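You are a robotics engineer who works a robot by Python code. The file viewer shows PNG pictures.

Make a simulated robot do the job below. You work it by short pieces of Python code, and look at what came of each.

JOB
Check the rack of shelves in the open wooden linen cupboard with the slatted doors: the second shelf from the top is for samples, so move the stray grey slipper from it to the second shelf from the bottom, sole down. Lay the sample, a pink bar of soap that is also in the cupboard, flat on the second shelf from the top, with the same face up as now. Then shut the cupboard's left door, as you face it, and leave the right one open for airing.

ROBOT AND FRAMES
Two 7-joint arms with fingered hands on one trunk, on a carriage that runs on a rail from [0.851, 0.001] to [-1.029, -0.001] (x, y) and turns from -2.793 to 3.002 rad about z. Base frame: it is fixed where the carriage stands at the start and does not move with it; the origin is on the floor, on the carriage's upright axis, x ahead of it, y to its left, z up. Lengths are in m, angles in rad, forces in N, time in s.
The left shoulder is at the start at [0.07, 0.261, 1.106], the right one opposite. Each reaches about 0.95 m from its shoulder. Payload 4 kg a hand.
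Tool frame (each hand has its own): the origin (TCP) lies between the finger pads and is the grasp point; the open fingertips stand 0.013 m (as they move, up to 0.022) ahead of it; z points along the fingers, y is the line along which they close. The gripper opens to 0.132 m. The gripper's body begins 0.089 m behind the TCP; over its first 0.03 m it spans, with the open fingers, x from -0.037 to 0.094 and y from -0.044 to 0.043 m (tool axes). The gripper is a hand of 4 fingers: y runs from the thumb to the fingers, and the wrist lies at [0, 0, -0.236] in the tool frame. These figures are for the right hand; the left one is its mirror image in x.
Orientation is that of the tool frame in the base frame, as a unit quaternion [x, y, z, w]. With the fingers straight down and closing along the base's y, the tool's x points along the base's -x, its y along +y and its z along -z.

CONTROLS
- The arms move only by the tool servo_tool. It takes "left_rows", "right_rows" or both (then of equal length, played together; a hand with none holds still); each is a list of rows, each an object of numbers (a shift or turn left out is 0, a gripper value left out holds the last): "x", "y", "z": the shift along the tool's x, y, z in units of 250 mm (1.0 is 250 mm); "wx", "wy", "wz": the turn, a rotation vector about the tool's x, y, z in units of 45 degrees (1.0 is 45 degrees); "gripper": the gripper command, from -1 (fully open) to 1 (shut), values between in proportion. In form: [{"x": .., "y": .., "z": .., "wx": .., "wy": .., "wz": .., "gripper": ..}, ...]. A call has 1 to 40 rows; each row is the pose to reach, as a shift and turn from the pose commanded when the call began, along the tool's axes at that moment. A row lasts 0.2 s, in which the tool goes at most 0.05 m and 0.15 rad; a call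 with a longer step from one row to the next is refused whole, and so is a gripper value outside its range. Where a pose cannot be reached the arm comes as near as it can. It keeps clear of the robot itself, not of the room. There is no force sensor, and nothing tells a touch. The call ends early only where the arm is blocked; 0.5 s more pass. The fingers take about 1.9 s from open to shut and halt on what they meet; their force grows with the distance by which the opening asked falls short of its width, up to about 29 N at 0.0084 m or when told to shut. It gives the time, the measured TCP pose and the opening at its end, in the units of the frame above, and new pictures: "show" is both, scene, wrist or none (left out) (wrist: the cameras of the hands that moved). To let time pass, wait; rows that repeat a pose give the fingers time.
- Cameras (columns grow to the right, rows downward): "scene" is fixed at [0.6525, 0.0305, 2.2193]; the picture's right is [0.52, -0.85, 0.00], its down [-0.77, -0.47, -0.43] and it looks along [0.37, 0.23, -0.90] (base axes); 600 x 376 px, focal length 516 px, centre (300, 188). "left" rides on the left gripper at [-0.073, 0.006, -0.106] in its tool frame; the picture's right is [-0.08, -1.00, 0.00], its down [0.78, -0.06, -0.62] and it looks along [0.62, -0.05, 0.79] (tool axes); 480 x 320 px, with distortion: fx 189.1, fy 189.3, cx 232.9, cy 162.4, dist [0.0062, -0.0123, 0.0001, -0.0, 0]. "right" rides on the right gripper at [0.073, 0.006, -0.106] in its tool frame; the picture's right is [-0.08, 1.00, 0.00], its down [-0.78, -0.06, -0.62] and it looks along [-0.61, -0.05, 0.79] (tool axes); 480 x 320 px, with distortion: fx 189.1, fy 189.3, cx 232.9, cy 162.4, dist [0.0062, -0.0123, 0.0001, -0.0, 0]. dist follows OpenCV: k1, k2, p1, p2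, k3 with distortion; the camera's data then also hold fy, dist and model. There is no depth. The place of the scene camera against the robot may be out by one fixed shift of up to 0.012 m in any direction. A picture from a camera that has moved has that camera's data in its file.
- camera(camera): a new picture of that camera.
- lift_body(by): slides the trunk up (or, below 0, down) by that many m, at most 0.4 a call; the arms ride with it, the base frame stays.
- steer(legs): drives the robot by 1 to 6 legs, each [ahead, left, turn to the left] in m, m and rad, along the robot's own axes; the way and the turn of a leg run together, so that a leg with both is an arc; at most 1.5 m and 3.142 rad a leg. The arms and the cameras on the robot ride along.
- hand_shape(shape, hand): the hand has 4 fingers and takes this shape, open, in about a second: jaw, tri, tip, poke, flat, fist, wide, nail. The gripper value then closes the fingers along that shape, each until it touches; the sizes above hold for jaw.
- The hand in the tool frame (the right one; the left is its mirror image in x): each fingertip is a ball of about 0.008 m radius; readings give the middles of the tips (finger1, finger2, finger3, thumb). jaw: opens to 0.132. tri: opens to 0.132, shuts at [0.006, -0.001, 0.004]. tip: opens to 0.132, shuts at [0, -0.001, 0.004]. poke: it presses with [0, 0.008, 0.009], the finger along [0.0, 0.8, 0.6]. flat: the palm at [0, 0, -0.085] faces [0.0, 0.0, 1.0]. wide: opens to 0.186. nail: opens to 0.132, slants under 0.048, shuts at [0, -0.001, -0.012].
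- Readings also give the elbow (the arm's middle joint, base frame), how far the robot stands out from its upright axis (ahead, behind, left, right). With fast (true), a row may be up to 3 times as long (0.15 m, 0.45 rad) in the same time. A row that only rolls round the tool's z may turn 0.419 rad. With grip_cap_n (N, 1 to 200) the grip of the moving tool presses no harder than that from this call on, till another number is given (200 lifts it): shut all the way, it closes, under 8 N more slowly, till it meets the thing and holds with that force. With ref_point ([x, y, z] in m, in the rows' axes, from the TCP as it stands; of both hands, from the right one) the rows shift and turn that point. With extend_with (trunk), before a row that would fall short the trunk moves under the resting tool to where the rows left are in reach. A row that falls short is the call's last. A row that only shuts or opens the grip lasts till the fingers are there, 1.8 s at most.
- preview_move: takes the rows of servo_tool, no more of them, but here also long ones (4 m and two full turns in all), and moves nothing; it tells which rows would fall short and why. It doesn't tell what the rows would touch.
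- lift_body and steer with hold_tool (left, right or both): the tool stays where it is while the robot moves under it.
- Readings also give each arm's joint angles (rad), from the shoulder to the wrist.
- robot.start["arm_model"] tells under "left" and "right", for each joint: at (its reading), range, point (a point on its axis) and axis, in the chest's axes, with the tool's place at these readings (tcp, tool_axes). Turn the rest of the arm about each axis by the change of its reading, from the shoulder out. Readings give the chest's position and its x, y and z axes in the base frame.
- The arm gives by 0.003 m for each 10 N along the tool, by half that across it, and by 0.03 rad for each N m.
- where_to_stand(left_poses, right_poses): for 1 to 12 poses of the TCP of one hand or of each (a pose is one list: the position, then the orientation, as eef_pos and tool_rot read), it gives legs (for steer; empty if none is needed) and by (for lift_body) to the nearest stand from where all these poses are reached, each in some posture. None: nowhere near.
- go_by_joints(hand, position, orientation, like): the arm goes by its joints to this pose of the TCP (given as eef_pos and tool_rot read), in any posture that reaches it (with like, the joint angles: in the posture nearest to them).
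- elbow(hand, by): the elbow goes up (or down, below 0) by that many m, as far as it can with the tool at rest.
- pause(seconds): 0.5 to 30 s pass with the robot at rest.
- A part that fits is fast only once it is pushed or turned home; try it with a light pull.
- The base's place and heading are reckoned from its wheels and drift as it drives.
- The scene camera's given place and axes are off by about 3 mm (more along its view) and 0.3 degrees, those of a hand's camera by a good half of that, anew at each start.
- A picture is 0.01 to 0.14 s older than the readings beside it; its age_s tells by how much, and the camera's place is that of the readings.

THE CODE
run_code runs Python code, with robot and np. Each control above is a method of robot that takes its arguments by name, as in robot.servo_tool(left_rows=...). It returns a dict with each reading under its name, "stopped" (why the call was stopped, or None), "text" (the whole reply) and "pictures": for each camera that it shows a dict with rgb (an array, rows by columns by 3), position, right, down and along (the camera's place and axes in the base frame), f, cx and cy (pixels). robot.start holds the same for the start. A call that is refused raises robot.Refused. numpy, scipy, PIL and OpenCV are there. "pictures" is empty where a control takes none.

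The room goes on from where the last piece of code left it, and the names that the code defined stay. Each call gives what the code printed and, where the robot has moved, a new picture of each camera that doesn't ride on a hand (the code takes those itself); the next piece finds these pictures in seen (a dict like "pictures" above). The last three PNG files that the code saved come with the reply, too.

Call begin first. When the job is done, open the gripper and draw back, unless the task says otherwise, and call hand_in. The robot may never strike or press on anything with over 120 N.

Request:
begin()

```text
The code runs in /workdir/runs/start0.
time: 0.0
left_eef_pos: [0.5729, 0.2282, 1.3246]
left_tool_rot: [-0.001, 1.0, 0.0, 0.001]
left_finger_gap: 0.1323
left_shape: jaw
left_fingertips: [[-0.0233, 0.0738, 0.0042], [0.0, 0.0734, 0.0052], [0.0232, 0.0741, 0.0047], [-0.0001, -0.076, 0.0035]]
left_joint angles: [2.546, 0.216, -2.56, 0.641, -0.527, 2.011, -1.403]
left_elbow: [0.2982, 0.3243, 1.3943]
right_eef_pos: [0.436, -0.21, 1.2963]
right_tool_rot: [0.001, 1.0, 0.0, 0.0]
right_finger_gap: 0.1319
right_shape: jaw
right_fingertips: [[0.0233, 0.0738, 0.0059], [-0.0007, 0.0738, 0.0055], [-0.0229, 0.0736, 0.0054], [-0.0002, -0.0748, 0.0045]]
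right_joint angles: [2.557, 0.585, -1.888, 1.325, -0.831, 2.011, 2.347]
right_elbow: [0.2614, -0.4411, 1.3758]
trunk travel left (down, up): [-0.584, 0.356]
robot x, y, heading: [-0.0001, -0.0011, -0.003]
stands out: [1.061, 1.239, 0.398, 0.522]
chest position: [-0.0007, -0.0004, 1.1073]
chest axes: [[1.0, 0.0, 0.0], [0.0, 1.0, 0.0], [0.0, 0.0, 1.0]]
at 0 s; pictures: scene
```

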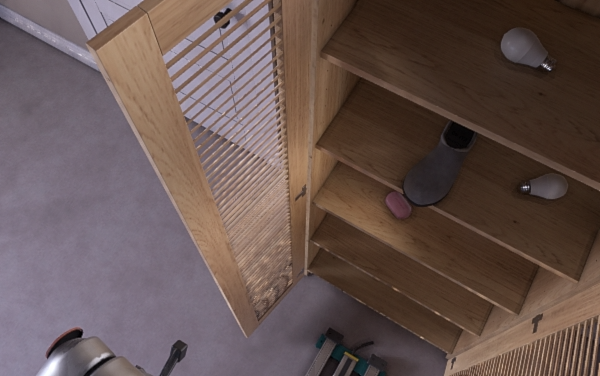

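```python
import json
from PIL import Image
s=robot.start
for k,v in s.items():
    if k not in('pictures','text'): print(k,v)
print({k:{a:b for a,b in p.items() if a!='rgb'} for k,p in s['pictures'].items()})
def save(p,name,sc=2):
    im=Image.fromarray(p['rgb']); im=im.resize((im.width*sc,im.height*sc),Image.LANCZOS); im.save(name)
P0=s['pictures']['scene']
save(P0,'scene0.png',3)
for c in('left','right'):
    r=robot.camera(camera=c); p=r['pictures'][c]; save(p,c+'.png'); print({a:b for a,b in p.items() if a!='rgb'})
```

```text
stopped None
time 0.0
left_eef_pos [0.5729, 0.2282, 1.3246]
left_tool_rot [-0.001, 1.0, 0.0, 0.001]
left_finger_gap 0.1323
left_shape jaw
left_fingertips [[-0.0233, 0.0738, 0.0042], [0.0, 0.0734, 0.0052], [0.0232, 0.0741, 0.0047], [-0.0001, -0.076, 0.0035]]
left_joint angles [2.546, 0.216, -2.56, 0.641, -0.527, 2.011, -1.403]
left_elbow [0.2982, 0.3243, 1.3943]
right_eef_pos [0.436, -0.21, 1.2963]
right_tool_rot [0.001, 1.0, 0.0, 0.0]
right_finger_gap 0.1319
right_shape jaw
right_fingertips [[0.0233, 0.0738, 0.0059], [-0.0007, 0.0738, 0.0055], [-0.0229, 0.0736, 0.0054], [-0.0002, -0.0748, 0.0045]]
right_joint angles [2.557, 0.585, -1.888, 1.325, -0.831, 2.011, 2.347]
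right_elbow [0.2614, -0.4411, 1.3758]
trunk travel left (down, up) [-0.584, 0.356]
robot x, y, heading [-0.0001, -0.0011, -0.003]
stands out [1.061, 1.239, 0.398, 0.522]
chest position [-0.0007, -0.0004, 1.1073]
chest axes [[1.0, 0.0, 0.0], [0.0, 1.0, 0.0], [0.0, 0.0, 1.0]]
arm_model {'left': {'at': [2.54644, 0.21555, -2.56005, 0.64071, -0.52779, 2.00992, -1.40359], 'range': [[-1.15192, 2.96706], [-0.40143, 2.56563], [-2.56563, 2.56563], [0.03491, 2.51327], [-2.86234, 2.86234], [-2.00713, 2.00713], [-3.00197, 3.00197]], 'point': [[0.07, 0.1879, 0.0], [0.07, 0.261, 0.0], [0.1312, 0.2849, 0.0904], [0.2978, 0.3239, 0.2898], [0.3834, 0.3256, 0.3593], [0.5731, 0.2282, 0.4552], [0.5732, 0.2281, 0.4002]], 'axis': [[0.0, -1.0, 0.0], [-0.828, 0.0, 0.5607], [-0.5477, -0.2139, -0.8089], [0.3546, 0.8163, -0.456], [-0.892, 0.1493, -0.4266], [0.1653, 0.9862, -0.0005], [-0.0015, 0.0007, 1.0]], 'slides': [False, False, False, False, False, False, False], 'tcp': [0.5734, 0.228, 0.2189], 'tool_axes': [[-1.0, -0.0011, -0.0015], [-0.0011, 1.0, -0.0007], [0.0015, -0.0007, -1.0]]}, 'right': {'at': [2.55673, 0.58416, -1.88932, 1.32453, -0.83043, 2.00992, 2.34747], 'range': [[-1.15192, 2.96706], [-0.40143, 2.56563], [-2.56563, 2.56563], [0.03491, 2.51327], [-2.86234, 2.86234], [-2.00713, 2.00713], [-3.00197, 3.00197]], 'point': [[0.07, -0.188, 0.0], [0.07, -0.2611, 0.0], [0.1215, -0.3227, 0.0777], [0.2588, -0.4418, 0.2674], [0.3369, -0.3975, 0.3315], [0.4367, -0.2089, 0.4271], [0.4367, -0.2089, 0.3721]], 'axis': [[0.0, -1.0, 0.0], [0.8338, 0.0, -0.5521], [0.4606, -0.5516, 0.6954], [-0.6965, 0.2611, 0.6684], [0.6459, 0.6339, 0.4254], [-0.7006, 0.7136, 0.0005], [-0.0001, 0.0005, -1.0]], 'slides': [False, False, False, False, False, False, False], 'tcp': [0.4367, -0.2088, 0.1907], 'tool_axes': [[-1.0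, 0.0005, 0.0001], [0.0005, 1.0, 0.0005], [-0.0001, 0.0005, -1.0]]}}
{'scene': {'position': array([0.6525, 0.0305, 2.2193]), 'right': array([ 0.5227, -0.8525,  0.    ]), 'down': array([-0.7689, -0.4714, -0.4319]), 'along': array([ 0.3682,  0.2258, -0.9019]), 'f': 516.5, 'cx': 300.0, 'cy': 188.0, 'age_s': 0.122}, 'right': {'position': array([ 0.364 , -0.2027,  1.4025]), 'right': array([0.0786, 0.9969, 0.001 ]), 'down': array([ 0.7841, -0.0624,  0.6174]), 'along': array([ 0.6156, -0.0477, -0.7866]), 'f': 189.1, 'cx': 232.9, 'cy': 162.4, 'fy': 189.3, 'dist': array([ 0.0062, -0.0123,  0.0001, -0.    ,  0.    ]), 'model': 'radial', 'age_s': 0.041}, 'left': {'position': array([0.6466, 0.2343, 1.4321]), 'right': array([ 0.0775, -0.997 ,  0.001 ]), 'down': array([-0.7856, -0.0604,  0.6157]), 'along': array([-0.6139, -0.0485, -0.7879]), 'f': 189.1, 'cx': 232.9, 'cy': 162.4, 'fy': 189.3, 'dist': array([ 0.0062, -0.0123,  0.0001, -0.    ,  0.    ]), 'model': 'radial', 'age_s': 0.032}}
{'position': array([0.6466, 0.2343, 1.4321]), 'right': array([ 0.0775, -0.997 ,  0.001 ]), 'down': array([-0.7856, -0.0604,  0.6157]), 'along': array([-0.6139, -0.0485, -0.7879]), 'f': 189.1, 'cx': 232.9, 'cy': 162.4, 'fy': 189.3, 'dist': array([ 0.0062, -0.0123,  0.0001, -0.    ,  0.    ]), 'model': 'radial', 'age_s': 0.032}
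{'position': array([ 0.364 , -0.2027,  1.4025]), 'right': array([0.0786, 0.9969, 0.001 ]), 'down': array([ 0.7841, -0.0624,  0.6174]), 'along': array([ 0.6156, -0.0477, -0.7866]), 'f': 189.1, 'cx': 232.9, 'cy': 162.4, 'fy': 189.3, 'dist': array([ 0.0062, -0.0123,  0.0001, -0.    ,  0.    ]), 'model': 'radial', 'age_s': 0.041}
at 0 s; pictures: scene0.png, left.png, right.png
```

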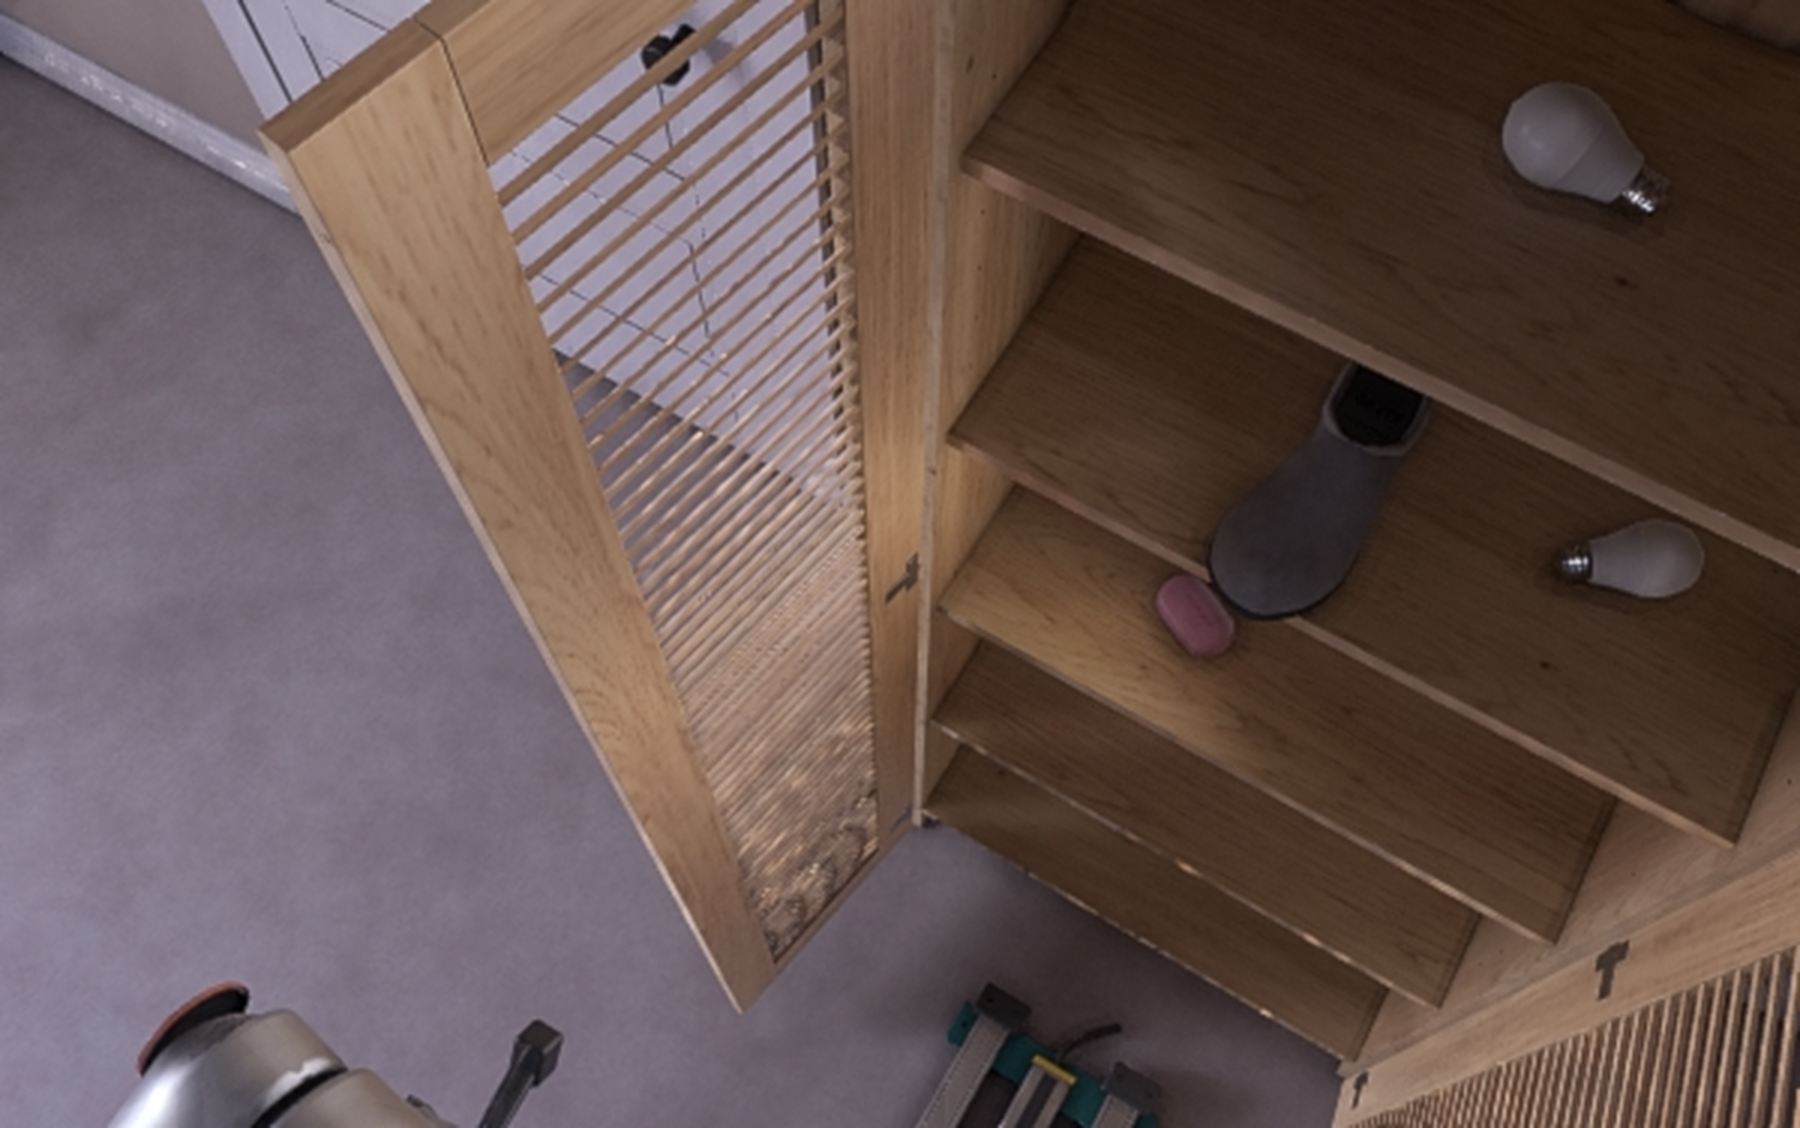

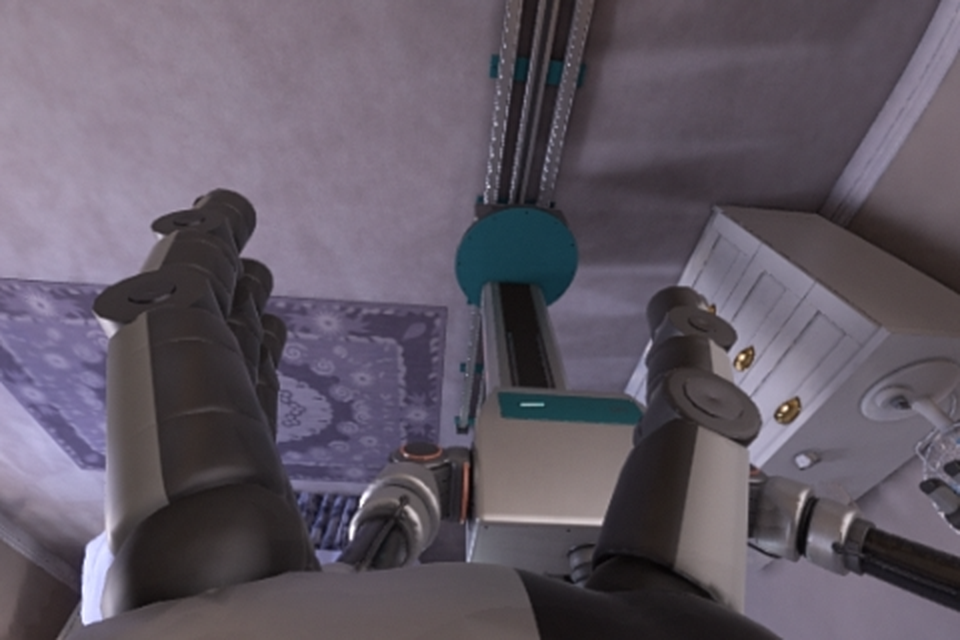

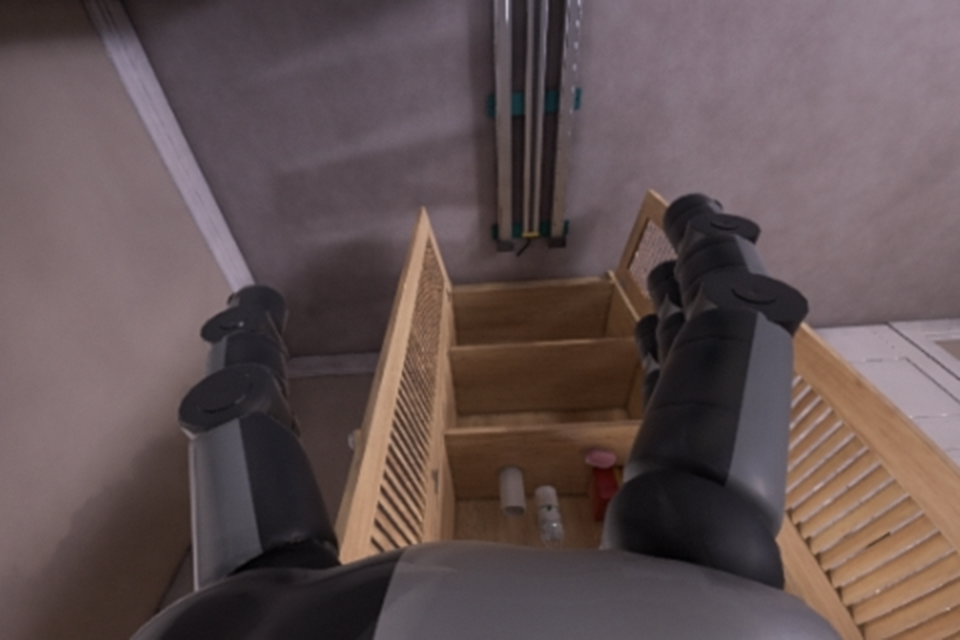

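```python
import cv2
from scipy.spatial.transform import Rotation as R
from scipy.optimize import least_squares
np.set_printoptions(precision=4,suppress=True,linewidth=160)
def ray(p,u,v):
    if 'dist' in p:
        K=np.array([[p['f'],0,p['cx']],[0,p.get('fy',p['f']),p['cy']],[0,0,1]])
        x,y=cv2.undistortPoints(np.array([[[u,v]]],float),K,np.array(p['dist'],float))[0,0]
    else:
        x,y=(u-p['cx'])/p['f'],(v-p['cy'])/p['f']
    d=np.array(p['along'])+x*np.array(p['right'])+y*np.array(p['down'])
    return np.array(p['position']),d/np.linalg.norm(d)
def proj(p,X):
    X=np.array(X,float)-p['position']
    z=X@p['along'];x=X@p['right']/z;y=X@p['down']/z
    if 'dist' in p:
        k1,k2,p1,p2,k3=p['dist'];r2=x*x+y*y;g=1+k1*r2+k2*r2*r2+k3*r2**3
        x,y=x*g+2*p1*x*y+p2*(r2+2*x*x),y*g+p1*(r2+2*y*y)+2*p2*x*y
    return np.array([p['cx']+p['f']*x,p['cy']+p.get('fy',p['f'])*y])
def hit(p,u,v,ax,val):
    o,d=ray(p,u,v);return o+d*(val-o[ax])/d[ax]
def tri(*obs):
    A=np.zeros((3,3));b=np.zeros(3);rs=[ray(*o) for o in obs]
    for o,d in rs:
        M=np.eye(3)-np.outer(d,d);A+=M;b+=M@o
    X=np.linalg.solve(A,b)
    return X,np.array([np.linalg.norm(np.cross(X-o,d)) for o,d in rs])
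PR0=robot.start['pictures']['right']
def S(u,v,sc=3): return ((u+.5)/sc-.5,(v+.5)/sc-.5)
for n,a,b in[('5L',(925,808),(610,277)),('5R',(1355,1057),(452,288)),('4R',(1438,1003),(449,348)),('3R',(1555,940),(445,432)),('Ldoor bottom',(742,1012),(651,190)),('soap',(1195,613),(600,459))]:
    print(n,tri((P0,*S(*a)),(PR0,*S(*b,2))))
for n,a in[('1L',(965,155)),('2L',(948,437)),('3L',(940,607)),('4L',(932,720)),('5L',(925,808)),('2R',(1735,843)),('3R',(1555,940)),('4R',(1438,1003)),('5R',(1355,1057))]:
    print(n,hit(P0,*S(*a),0,1.13))
```

```text
5L (array([1.235 , 0.3424, 0.0182]), array([0.0035, 0.0035]))
5R (array([ 1.2389, -0.3346,  0.019 ]), array([0.0026, 0.0026]))
4R (array([ 1.2413, -0.3306,  0.404 ]), array([0.0014, 0.0014]))
3R (array([ 1.2366, -0.3297,  0.7598]), array([0.0004, 0.0004]))
Ldoor bottom (array([0.8454, 0.3945, 0.1023]), array([0.0022, 0.0022]))
soap (array([1.3447, 0.1032, 0.7949]), array([0.0047, 0.0047]))
1L [1.13   0.2843 1.5853]
2L [1.13   0.2854 1.2952]
3L [1.13   0.2842 1.0092]
4L [1.13   0.2862 0.7237]
5L [1.13   0.2894 0.4087]
2R [ 1.13   -0.266   1.3052]
3R [ 1.13   -0.2637  1.026 ]
4R [ 1.13   -0.2613  0.7466]
5R [ 1.13   -0.2686  0.4295]
at 0 s; pictures: none, as the robot has not moved
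```

```python
for n,a in[('1L',(965,155)),('2L',(948,437)),('3L',(940,607)),('4L',(932,720)),('5L',(925,808)),('2R',(1735,843)),('3R',(1555,940)),('4R',(1438,1003)),('5R',(1355,1057))]:
    print(n,hit(P0,*S(*a),0,1.238))
ST=dict(robot.start)
def upd(r):
    for k,v in r.items():
        if k not in('pictures',): ST[k]=v
    return r
def pose(h): return np.array(ST[h+'_eef_pos'],float),R.from_quat(ST[h+'_tool_rot'])
def ori(h,pitch,yaw=0,roll=0):
    # camera on top; pitch down from horizontal (deg), yaw left, roll about tool z
    base=R.from_matrix(np.array([[0,0,1],[0,-1,0],[1,0,0]]).astype(float)) if h=='right' else R.from_matrix(np.array([[0,0,1],[0,1,0],[-1,0,0]]).astype(float))
    return R.from_euler('z',yaw,degrees=True)*R.from_euler('y',pitch,degrees=True)*base*R.from_euler('z',roll,degrees=True)
def mkrows(h,wps,step=0.04,astep=0.12,grip=None):
    p0,r0=pose(h);rows=[];pp,rp=p0,r0
    for p,r in wps:
        p=np.array(p,float) if p is not None else pp; r=r if r is not None else rp
        dr=(rp.inv()*r).as_rotvec()
        n=max(1,int(np.ceil(max(np.linalg.norm(p-pp)/step,np.linalg.norm(dr)/astep))))
        for i in range(1,n+1):
            pi=pp+(p-pp)*i/n;ri=rp*R.from_rotvec(dr*i/n)
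            t=r0.inv().apply(pi-p0)/0.25;w=(r0.inv()*ri).as_rotvec()/(np.pi/4)
            row=dict(x=float(t[0]),y=float(t[1]),z=float(t[2]),wx=float(w[0]),wy=float(w[1]),wz=float(w[2]))
            if grip is not None: row['gripper']=grip
            rows.append(row)
        pp,rp=p,r
    return rows
def rep(h):
    p,r=pose(h);M=r.as_matrix()
    print(h,'pos',p,'z',M[:,2],'y',M[:,1],'gap',ST[h+'_finger_gap'],'\n   q',ST[h+'_joint angles'],'elbow',ST[h+'_elbow'],'chest',ST['chest position'],'stopped',ST['stopped'])
def mv(h,wps,step=0.04,astep=0.12,grip=None,**kw):
    rows=mkrows(h,wps,step,astep,grip)
    assert len(rows)<=40,len(rows)
    r=upd(robot.servo_tool(**{h+'_rows':rows},**kw));rep(h);return r
def pv(h,wps,step=0.04,astep=0.12):
    r=robot.preview_move(**{h+'_rows':mkrows(h,wps,step,astep)});print(r['text']);return r
def cam(c,name=None,sc=2):
    r=robot.camera(camera=c);p=r['pictures'][c];save(p,(name or c)+'.png',sc);return p
pv('left',[((0.70,0.12,1.50),ori('left',-10))])
```

```text
1L [1.238  0.3417 1.442 ]
2L [1.238  0.343  1.0861]
3L [1.238  0.3416 0.7355]
4L [1.238  0.344  0.3854]
5L [ 1.238   0.348  -0.0008]
2R [ 1.238  -0.333   1.0984]
3R [ 1.238  -0.3302  0.7561]
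4R [ 1.238  -0.3273  0.4135]
5R [ 1.238  -0.3363  0.0247]
every row is in reach
left fingertips at the last pose, as now bent (base frame): [[0.701, 0.194, 1.524], [0.705, 0.194, 1.501], [0.709, 0.194, 1.479], [0.704, 0.044, 1.501]]
at 0 s; pictures: scene
```

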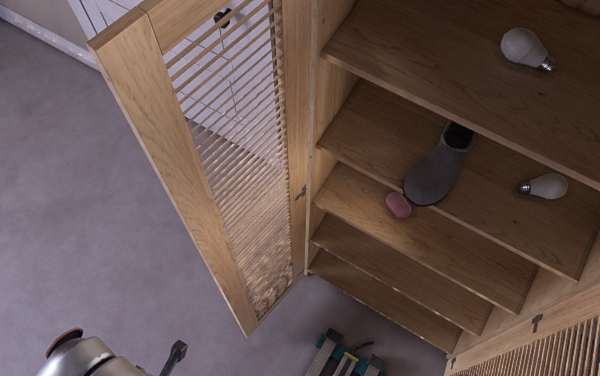

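```python
mv('left',[((0.70,0.12,1.55),ori('left',-25))])
L1=cam('left','L1')
```

```text
left pos [0.7016 0.1193 1.5513] z [ 0.9077 -0.0049  0.4196] y [ 0.0061  1.     -0.0015] gap 0.1323 
   q [2.618, 0.356, -1.965, 1.396, -2.58, 0.911, 0.045] elbow [0.2611, 0.3649, 1.413] chest [-0.0004, -0.0005, 1.1073] stopped None
at 4 s; pictures: scene, L1.png
```

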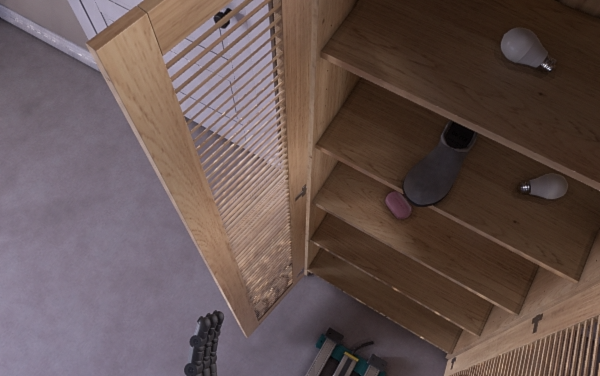

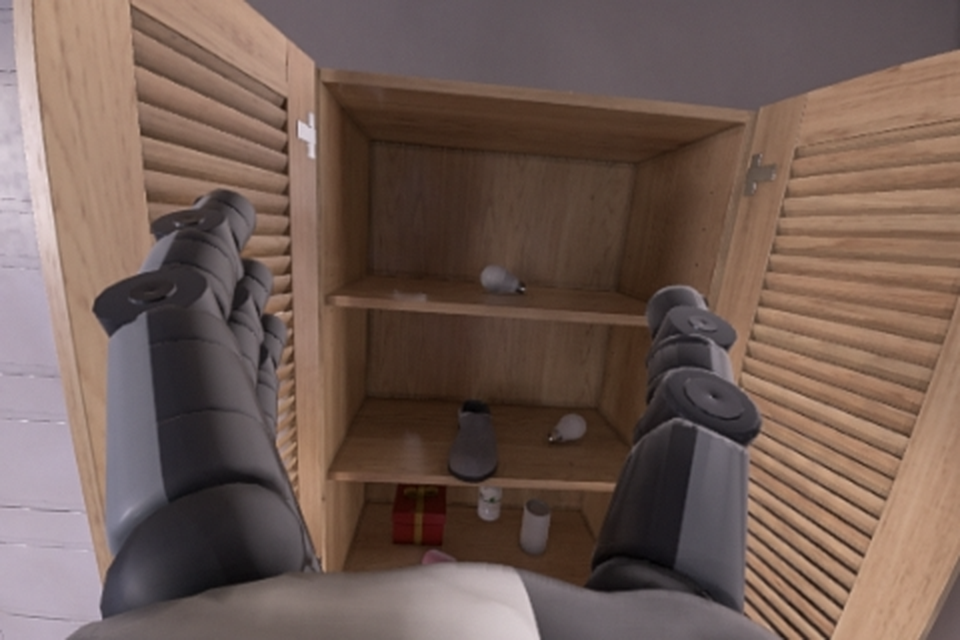

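```python
PL0=robot.start['pictures']['left']
print('dresser corner',hit(PL0,*S(715,207,2),2,0),hit(PL0,*S(820,215,2),2,0),'wall',hit(PL0,*S(950,50,2),2,0),hit(PR0,*S(110,0,2),2,0),hit(PR0,*S(255,285,2),2,0))
print('Rdoor bottom',hit(PR0,*S(424,207,2),2,0.1))
upd(robot.lift_body(by=-0.35));rep('left')
L2=cam('left','L2')
mv('left',[((0.72,0.10,0.92),ori('left',-8))])
L3=cam('left','L3')
```

```text
dresser corner [ 0.1827 -0.7676  0.    ] [ 0.1866 -1.1994  0.    ] wall [ 0.758  -1.3042  0.    ] [ 0.204  -1.2098  0.    ] [ 1.167  -1.1855  0.    ]
Rdoor bottom [ 0.8452 -0.3884  0.1   ]
left pos [0.7007 0.1196 1.2008] z [ 0.907  -0.0022  0.4212] y [ 0.0034  1.     -0.0022] gap 0.1323 
   q [2.621, 0.353, -1.97, 1.393, -2.576, 0.909, 0.047] elbow [0.2571, 0.3645, 1.0639] chest [-0.0006, -0.0, 0.7557] stopped None
left pos [0.7216 0.1    0.9202] z [0.9898 0.0017 0.1424] y [-0.0011  1.     -0.0043] gap 0.1323 
   q [2.382, 0.368, -2.047, 1.803, -2.672, 1.211, 0.316] elbow [0.3258, 0.3664, 1.0075] chest [-0.0007, 0.0005, 0.7567] stopped None
at 11 s; pictures: scene, L2.png, L3.png
```

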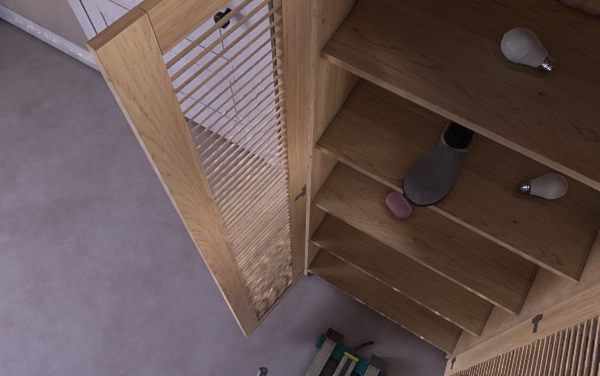

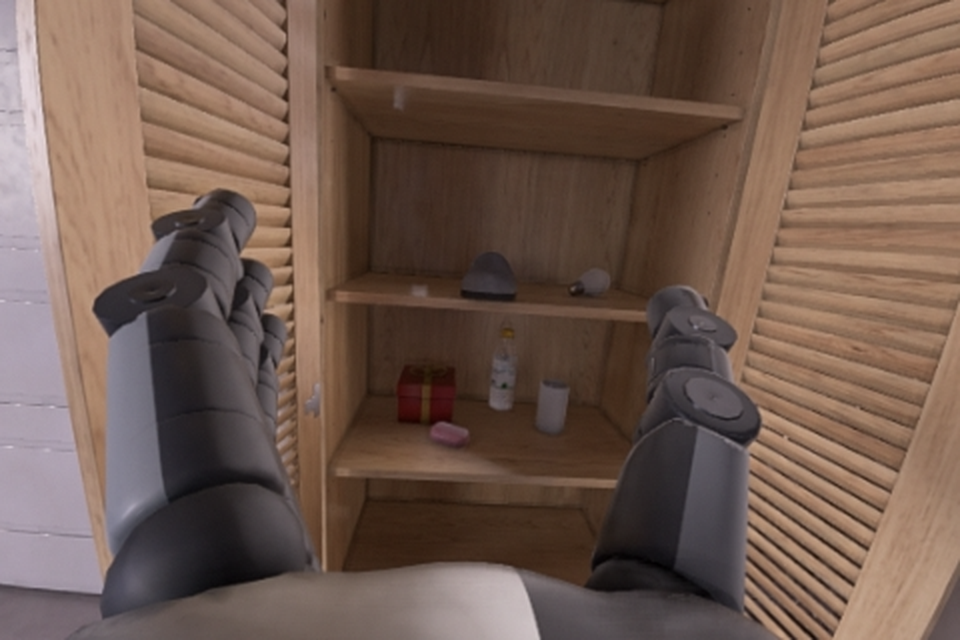

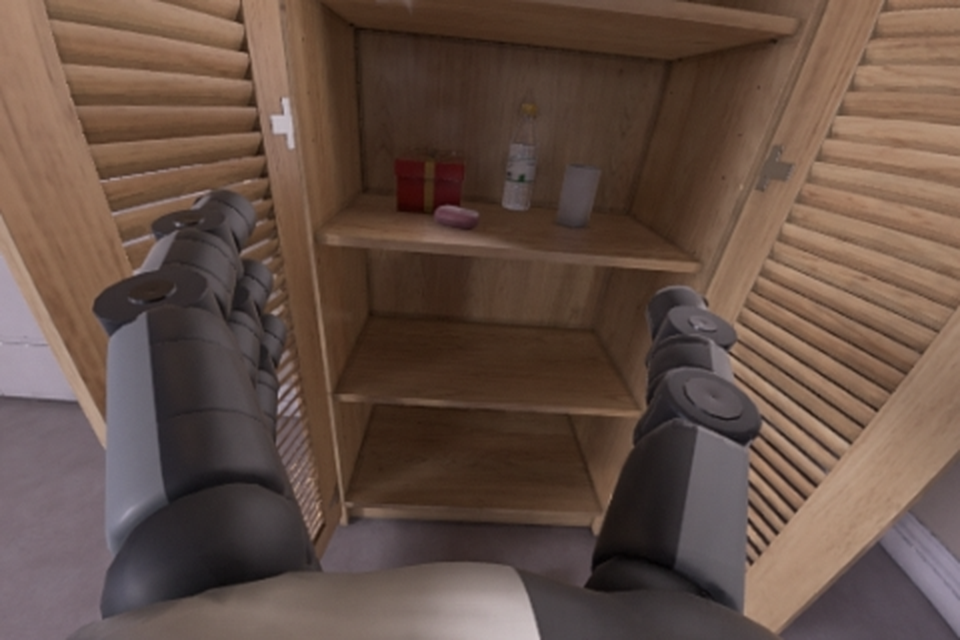

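```python
def crop(p,box,name,sc=6,gain=1.0,marks=[]):
    u0,v0,u1,v1=box
    a=np.clip(p['rgb'][v0:v1,u0:u1].astype(float)*gain,0,255).astype(np.uint8)
    a=cv2.resize(a,None,fx=sc,fy=sc,interpolation=cv2.INTER_CUBIC)
    for X in marks:
        u,v=proj(p,X);cv2.circle(a,(int((u-u0+.5)*sc),int((v-v0+.5)*sc)),3,(0,255,0),-1)
    Image.fromarray(a).save(name)
    return lambda x,y:(p,u0+(x+.5)/sc-.5,v0+(y+.5)/sc-.5)
def O(p,u,v,sc=2): return (p,*S(u,v,sc))
print('1L',tri(O(L1,329,295),O(L2,331,66),O(P0,965,155,3)))
print('2L',tri(O(L1,329,471),O(L2,332,290),O(P0,948,437,3)))
print('3L',tri(O(L3,324,233),O(L2,334,467),O(P0,940,607,3)))
print('4L',tri(O(L3,336,393),O(P0,932,720,3)))
print('5L',tri(O(L3,345,503),O(P0,925,808,3)))
print('3R',tri(O(L3,699,263),O(P0,1555,940,3)))
print('2R',tri(O(L3,797,18),O(P0,1735,843,3)))
print('4R',tri(O(L3,641,411),O(P0,1438,1003,3)))
print('back',tri(O(L3,362,192),O(L2,368,395)),tri(O(L1,366,398),O(L2,367,273)))
print('soap',tri(O(L3,456,215),O(L2,449,433),O(P0,1195,613,3)))
print('toe',tri(O(L1,472,478),O(L2,488,296),O(P0,1255,615,3)))
print('bulb',tri(O(L1,572,428),O(L2,596,281),O(P0,1665,558,3)))
print('gift',tri(O(L3,397,211),O(L2,398,421)),tri(O(L3,460,213),O(L2,452,423)))
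print('can',tri(O(L3,571,226),O(L2,548,432)),'bottle',tri(O(L3,515,209),O(L2,501,409)))
c1=crop(P0,(370,100,500,230),'c1.png',7,1.8)
c2=crop(L1,(200,180,300,260),'c2.png',9,1.8)
c3=crop(L2,(200,110,300,240),'c3.png',7,1.8)
```

```text
1L (array([1.2243, 0.3297, 1.4607]), array([0.0015, 0.0032, 0.0044]))
2L (array([1.2209, 0.3305, 1.1212]), array([0.0012, 0.004 , 0.0031]))
3L (array([1.222 , 0.3258, 0.7808]), array([0.0064, 0.0003, 0.0065]))
4L (array([1.2204, 0.3322, 0.4424]), array([0.0022, 0.0022]))
5L (array([1.2139, 0.3363, 0.0894]), array([0.0012, 0.0012]))
3R (array([ 1.231 , -0.3254,  0.7743]), array([0.0004, 0.0004]))
2R (array([ 1.2279, -0.3262,  1.1182]), array([0.0005, 0.0005]))
4R (array([ 1.2303, -0.3259,  0.4319]), array([0.0028, 0.0028]))
back (array([1.5566, 0.3336, 0.7815]), array([0.0004, 0.0004])) (array([1.5645, 0.3395, 1.1163]), array([0.003, 0.003]))
soap (array([1.3417, 0.1069, 0.7972]), array([0.0021, 0.0016, 0.0004]))
toe (array([1.2043, 0.0569, 1.13  ]), array([0.0028, 0.0048, 0.0076]))
bulb (array([ 1.4001, -0.1954,  1.147 ]), array([0.0061, 0.0038, 0.0036]))
gift (array([1.4302, 0.2322, 0.7741]), array([0.0013, 0.0013])) (array([1.414 , 0.0988, 0.7842]), array([0.0023, 0.0023]))
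can (array([ 1.4026, -0.1363,  0.7783]), array([0.0031, 0.0031])) bottle (array([ 1.516 , -0.0327,  0.7792]), array([0.0008, 0.0008]))
at 11 s; pictures: c1.png, c2.png, c3.png
```

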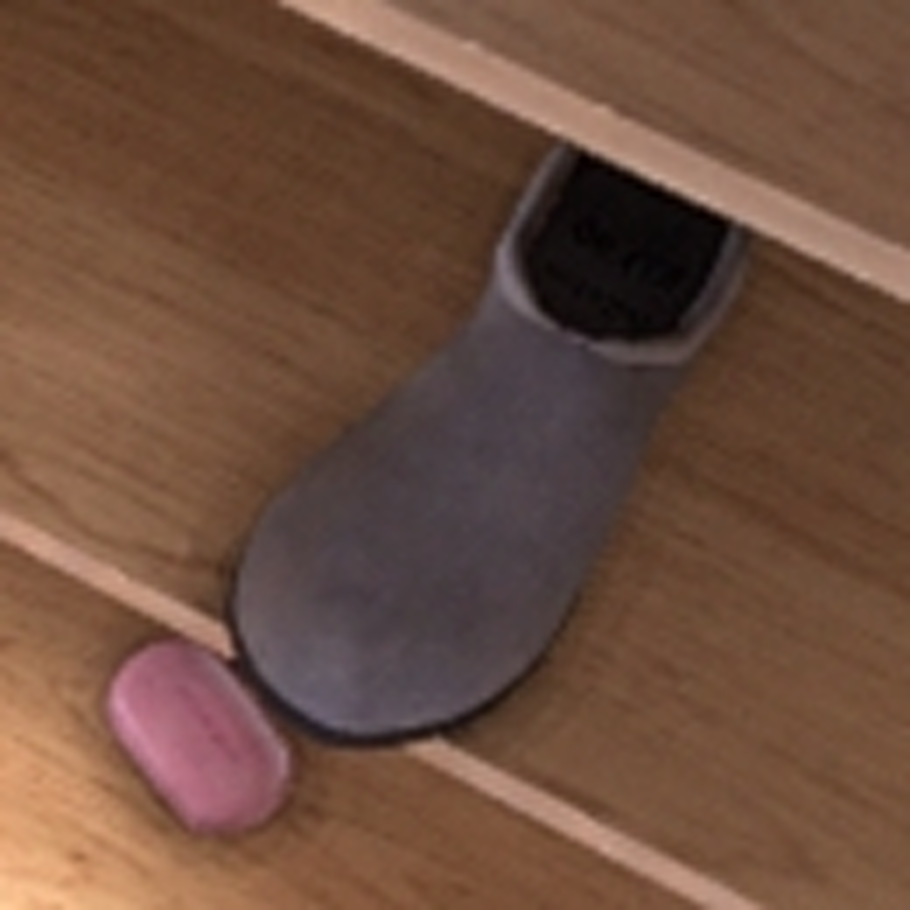

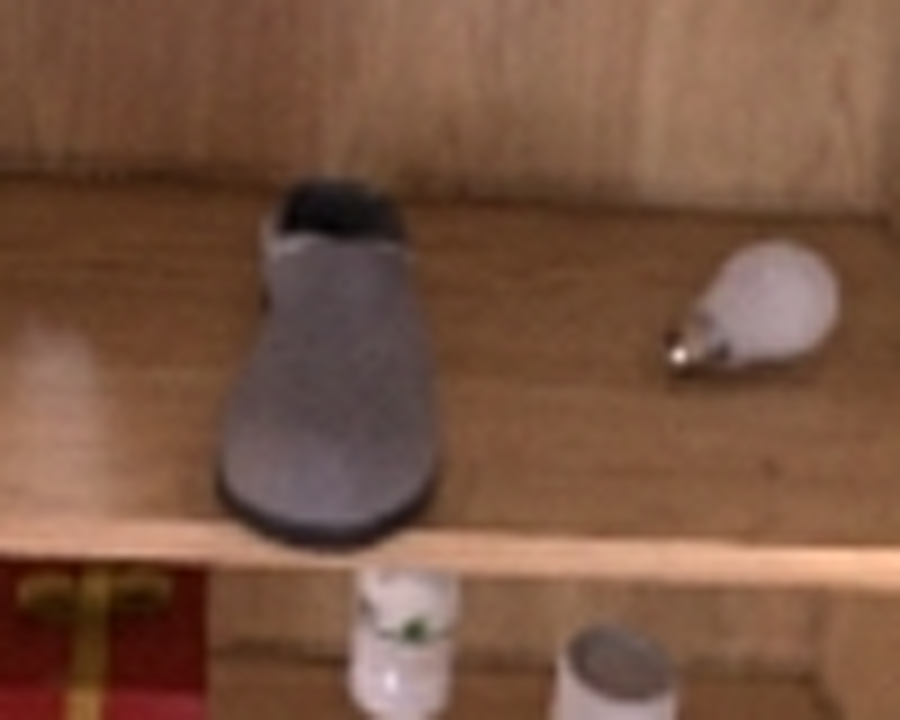

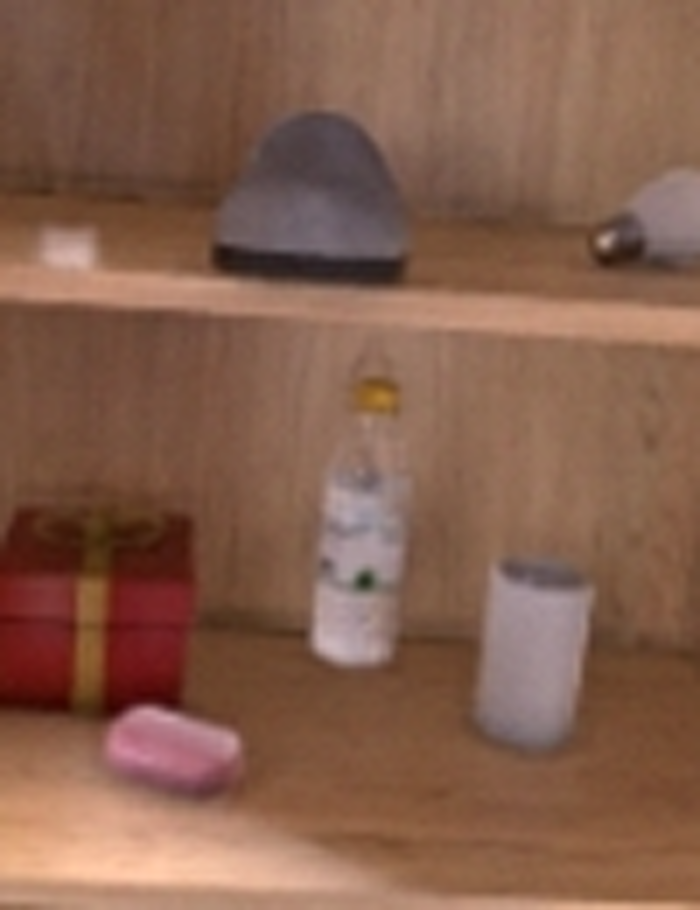

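```python
upd(robot.lift_body(by=0.37));rep('left');rep('right')
p,r=pose('right')
mv('right',[((0.36,-0.27,p[2]-0.04),r)])
mv('left',[((0.72,0.10,1.22),ori('left',30))])
r=upd(robot.steer(legs=[[0,0,np.radians(-50)]],hold_tool='left'));print(r['text'])
```

```text
left pos [0.7224 0.1012 1.2897] z [0.9904 0.003  0.1383] y [-0.0026  1.     -0.003 ] gap 0.1323 
   q [2.393, 0.365, -2.058, 1.801, -2.663, 1.206, 0.323] elbow [0.3234, 0.3685, 1.3785] chest [0.0002, -0.0002, 1.1259] stopped None
right pos [ 0.4367 -0.2085  1.3164] z [ 0.  0. -1.] y [0.002 1.    0.   ] gap 0.1319 
   q [2.559, 0.583, -1.892, 1.325, -0.829, 2.009, 2.346] elbow [0.256, -0.4437, 1.3911] chest [0.0002, -0.0002, 1.1259] stopped None
right pos [ 0.3627 -0.2701  1.2772] z [ 0.002 -0.    -1.   ] y [0.002 1.    0.   ] gap 0.1319 
   q [2.686, 0.845, -1.95, 1.676, -0.798, 1.976, 2.424] elbow [0.1991, -0.5207, 1.3588] chest [-0.0004, -0.0004, 1.1272] stopped None
left pos [0.7196 0.0982 1.2204] z [ 0.8669  0.0059 -0.4985] y [-0.0023  1.      0.0079] gap 0.1323 
   q [2.367, 0.375, -2.012, 1.482, -1.794, 1.031, -0.354] elbow [0.3316, 0.3711, 1.3673] chest [0.0017, -0.001, 1.1251] stopped None
time: 25.4
left_eef_pos: [0.7203, 0.0883, 1.2195]
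left_tool_rot: [0.007, 0.867, -0.002, 0.499]
left_finger_gap: 0.1323
left_shape: jaw
left_fingertips: [[-0.0233, 0.0738, 0.0042], [0.0, 0.0734, 0.0052], [0.0232, 0.0741, 0.0047], [-0.0001, -0.076, 0.0035]]
left_joint angles: [2.979, 1.501, -2.155, 2.107, -2.121, 1.848, -0.585]
left_elbow: [0.5127, 0.3817, 1.1737]
right_eef_pos: [0.0679, -0.4479, 1.2779]
right_tool_rot: [0.38, 0.925, 0.0, 0.0]
right_finger_gap: 0.1319
right_shape: jaw
right_fingertips: [[0.0233, 0.0738, 0.0059], [-0.0007, 0.0738, 0.0055], [-0.0229, 0.0736, 0.0054], [-0.0002, -0.0748, 0.0045]]
right_joint angles: [2.684, 0.843, -1.95, 1.674, -0.798, 1.976, 2.424]
right_elbow: [-0.2206, -0.5118, 1.3657]
trunk travel left (down, up): [-0.604, 0.336]
robot x, y, heading: [-0.0005, 0.0006, -0.779]
stands out: [0.84, 0.967, 0.833, 0.957]
chest position: [-0.0005, 0.0006, 1.1277]
chest axes: [[0.7117, -0.7025, 0.0], [0.7025, 0.7117, 0.0], [0.0, 0.0, 1.0]]
cut short: leg 1
at 25 s; pictures: scene
```

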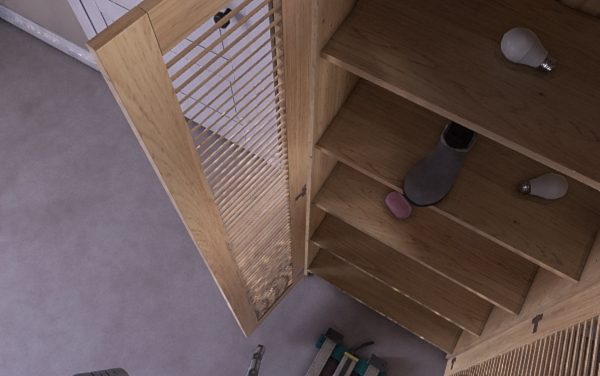

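```python
AM=robot.start['arm_model']
def fk(h,q,chest=None,head=None):
    m=AM[h];Rm=np.eye(3);t=np.zeros(3);pts=[];axs=[]
    for i in range(7):
        p=np.array(m['point'][i]);a=np.array(m['axis'][i]);a=a/np.linalg.norm(a)
        pts.append(Rm@p+t);axs.append(Rm@a)
        Ri=R.from_rotvec(a*(q[i]-m['at'][i])).as_matrix()
        t=t+Rm@(p-Ri@p);Rm=Rm@Ri
    tcp=Rm@np.array(m['tcp'])+t;T=Rm@np.array(m['tool_axes']).T
    c=np.array(ST['chest position'] if chest is None else chest)
    C=R.from_euler('z',ST['robot x, y, heading'][2] if head is None else head).as_matrix()
    return C@tcp+c,C@T,np.array(pts)@C.T+c,np.array(axs)@C.T
t,T,pts,axs=fk('left',ST['left_joint angles']);print(t,T,pts)
def ik(h,p,r,q0,chest=None,head=None,w=1e-3):
    lo,hi=np.array(AM[h]['range']).T;q0=np.clip(q0,lo+1e-3,hi-1e-3)
    def f(q):
        t,T,_,_=fk(h,q,chest,head)
        return np.r_[t-p,0.3*(R.from_matrix(T)*r.inv()).as_rotvec(),w*(q-q0)]
    s=least_squares(f,q0,bounds=(lo,hi));return s.x,np.linalg.norm(s.fun[:6])
rng=np.random.default_rng(0)
lo,hi=np.array(AM['left']['range']).T
for i in range(25):
    q,e=ik('left',np.array([1.33,0.04,1.155]),ori('left',45),rng.uniform(lo,hi),[0.36,0,1.2],-0.779)
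    if e<1e-3: print(q.round(2),fk('left',q,[0.36,0,1.2],-0.779)[2][3])
```

```text
[0.7198 0.0897 1.2208] [[-0.5006  0.0135  0.8656]
 [ 0.0098  0.9999 -0.01  ]
 [-0.8656  0.0035 -0.5006]] [[0.1813 0.0851 1.1277]
 [0.2327 0.1372 1.1277]
 [0.3119 0.2156 1.1354]
 [0.5107 0.3825 1.1763]
 [0.5387 0.308  1.2526]
 [0.5153 0.0921 1.3392]
 [0.5629 0.0915 1.3116]]
[ 1.01  0.82 -0.22  1.43  0.32 -1.7   2.16] [0.9489 0.1611 1.0873]
[ 2.06  0.01  1.97  1.16 -1.91 -0.69  1.18] [ 0.854  -0.0755  1.3639]
[-0.86  1.98  0.96  1.15 -1.88  1.13 -0.79] [0.9274 0.2732 1.2974]
[ 1.29  1.14 -0.63  1.22 -2.43  1.5  -1.02] [0.9485 0.2505 1.1757]
[ 1.94  1.22 -1.64  1.17 -2.08  1.27 -0.85] [0.9365 0.2744 1.2543]
[ 1.68 -0.05  1.46  1.56  2.02  1.12 -2.41] [ 0.8662 -0.115   1.245 ]
[ 1.74  1.22 -1.35  1.18 -2.17  1.33 -0.88] [0.9404 0.2714 1.2331]
[ 1.55  1.24 -1.32  1.53  0.88 -1.41  2.61] [0.9411 0.2735 1.2052]
[-0.7   2.06  0.63  1.15 -1.73  1.02 -0.76] [0.9192 0.2656 1.3299]
[ 2.32  1.19 -2.35  1.55  1.1  -1.15  2.78] [0.9239 0.2847 1.2923]
[ 1.15  0.34  0.71  1.46  2.67  1.66 -1.89] [0.9243 0.0103 1.0805]
[ 1.66 -0.01  1.28  1.16 -1.25 -1.14  1.18] [ 0.8751 -0.1055  1.2419]
[ 1.13  0.4   0.3   1.3  -0.29 -1.67  1.68] [0.9283 0.02   1.0819]
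[ 1.72 -0.02  1.39  1.15 -1.34 -1.07  1.16] [ 0.8706 -0.1062  1.2626]
[ 1.02  0.71 -0.09  1.4   0.17 -1.73  2.03] [0.9458 0.125  1.0759]
at 25 s; pictures: none, as the robot has not moved
```

```python
def drive(dx,**kw):
    h=ST['robot x, y, heading'][2]
    r=upd(robot.steer(legs=[[dx*np.cos(h),-dx*np.sin(h),0]],**kw))
    print('base',ST['robot x, y, heading'],'stopped',ST['stopped'],[l for l in r['text'].split('\n') if 'cut' in l]);return r
drive(-0.25);rep('left')
p=np.array([0.66,0.06,1.10]);r=ori('left',30)
q,e=ik('left',p,r,[1.02,0.71,-0.09,1.4,0.17,-1.73,2.03]);print(q,e,fk('left',q)[2][3])
try:
    upd(robot.go_by_joints(hand='left',position=list(p),orientation=list(r.as_quat()),like=list(q)));rep('left')
except robot.Refused as ex: print(ex)
```

```text
base [-0.2507, -0.0009, -0.779] stopped None []
left pos [0.4709 0.0884 1.2193] z [ 0.8646 -0.0104 -0.5024] y [0.0141 0.9999 0.0035] gap 0.1323 
   q [2.979, 1.501, -2.155, 2.107, -2.121, 1.848, -0.585] elbow [0.261, 0.3815, 1.1733] chest [-0.2502, -0.0011, 1.1257] stopped None
[ 0.7203  0.6993  0.0777  1.8267  0.0485 -1.6959  2.0668] 3.473052989007729e-06 [0.3026 0.1596 0.9331]
left pos [0.6613 0.0601 1.0988] z [ 0.8652  0.0007 -0.5015] y [0.0007 1.     0.0027] gap 0.1323 
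   q [1.593, -0.206, 1.239, 1.641, -0.963, -1.07, 0.838] elbow [0.2119, -0.159, 1.1464] chest [-0.2505, -0.0002, 1.1262] stopped None
at 36 s; pictures: scene
```

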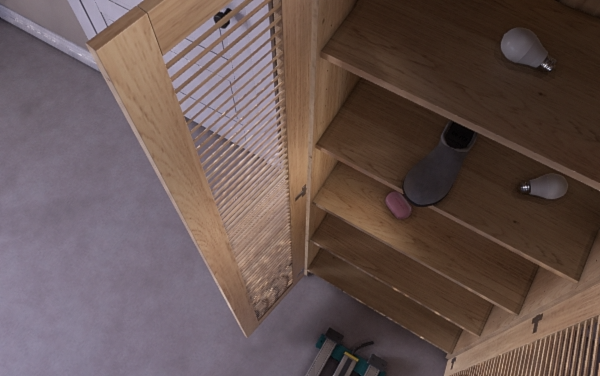

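```python
upd(robot.elbow(hand='left',by=-0.2));rep('left')
upd(robot.lift_body(by=0.22));rep('left')
```

```text
left pos [0.6598 0.0599 1.1006] z [ 0.866  0.    -0.5  ] y [0. 1. 0.] gap 0.1323 
   q [0.995, 0.192, 0.489, 1.724, -0.449, -1.574, 1.461] elbow [0.2695, -0.0267, 0.9498] chest [-0.2507, -0.0005, 1.1266] stopped None
left pos [0.6599 0.0597 1.3191] z [ 0.866  -0.0017 -0.5   ] y [ 0.001   1.     -0.0017] gap 0.1323 
   q [0.993, 0.195, 0.485, 1.726, -0.443, -1.576, 1.464] elbow [0.2676, -0.0254, 1.17] chest [-0.2492, -0.0008, 1.3455] stopped None
at 41 s; pictures: scene
```

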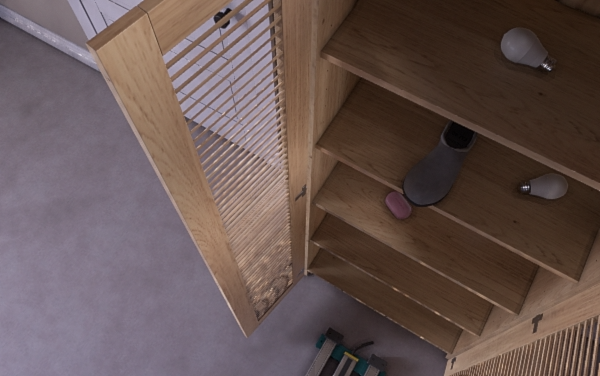

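```python
drive(0.45);rep('left')
mv('left',[((1.12,0.05,1.27),ori('left',10))])
L4=cam('left','L4')
mv('left',[((1.12,-0.08,1.22),ori('left',0,25))])
L5=cam('left','L5')
```

```text
base [0.195, -0.0019, -0.78] stopped None []
left pos [1.1086 0.059  1.3183] z [ 0.866  -0.0017 -0.5   ] y [ 0.001   1.     -0.0017] gap 0.1323 
   q [0.995, 0.197, 0.485, 1.726, -0.443, -1.576, 1.464] elbow [0.7173, -0.0255, 1.1705] chest [0.1971, -0.0002, 1.3456] stopped None
left pos [1.1155 0.0501 1.2715] z [ 0.9846 -0.0028 -0.1748] y [ 0.0028  1.     -0.0002] gap 0.1323 
   q [0.707, 0.087, 0.545, 1.829, -0.384, -1.045, 1.531] elbow [0.6471, -0.0121, 1.0833] chest [0.1951, 0.0001, 1.346] stopped None
left pos [ 1.1203 -0.08    1.2211] z [ 0.9064  0.4224 -0.0014] y [-0.4224  0.9064  0.0003] gap 0.1323 
   q [0.782, -0.094, 0.496, 1.166, -1.737, -0.826, 2.775] elbow [0.614, -0.0759, 1.1036] chest [0.1958, 0.0008, 1.3455] stopped None
at 47 s; pictures: scene, L4.png, L5.png
```

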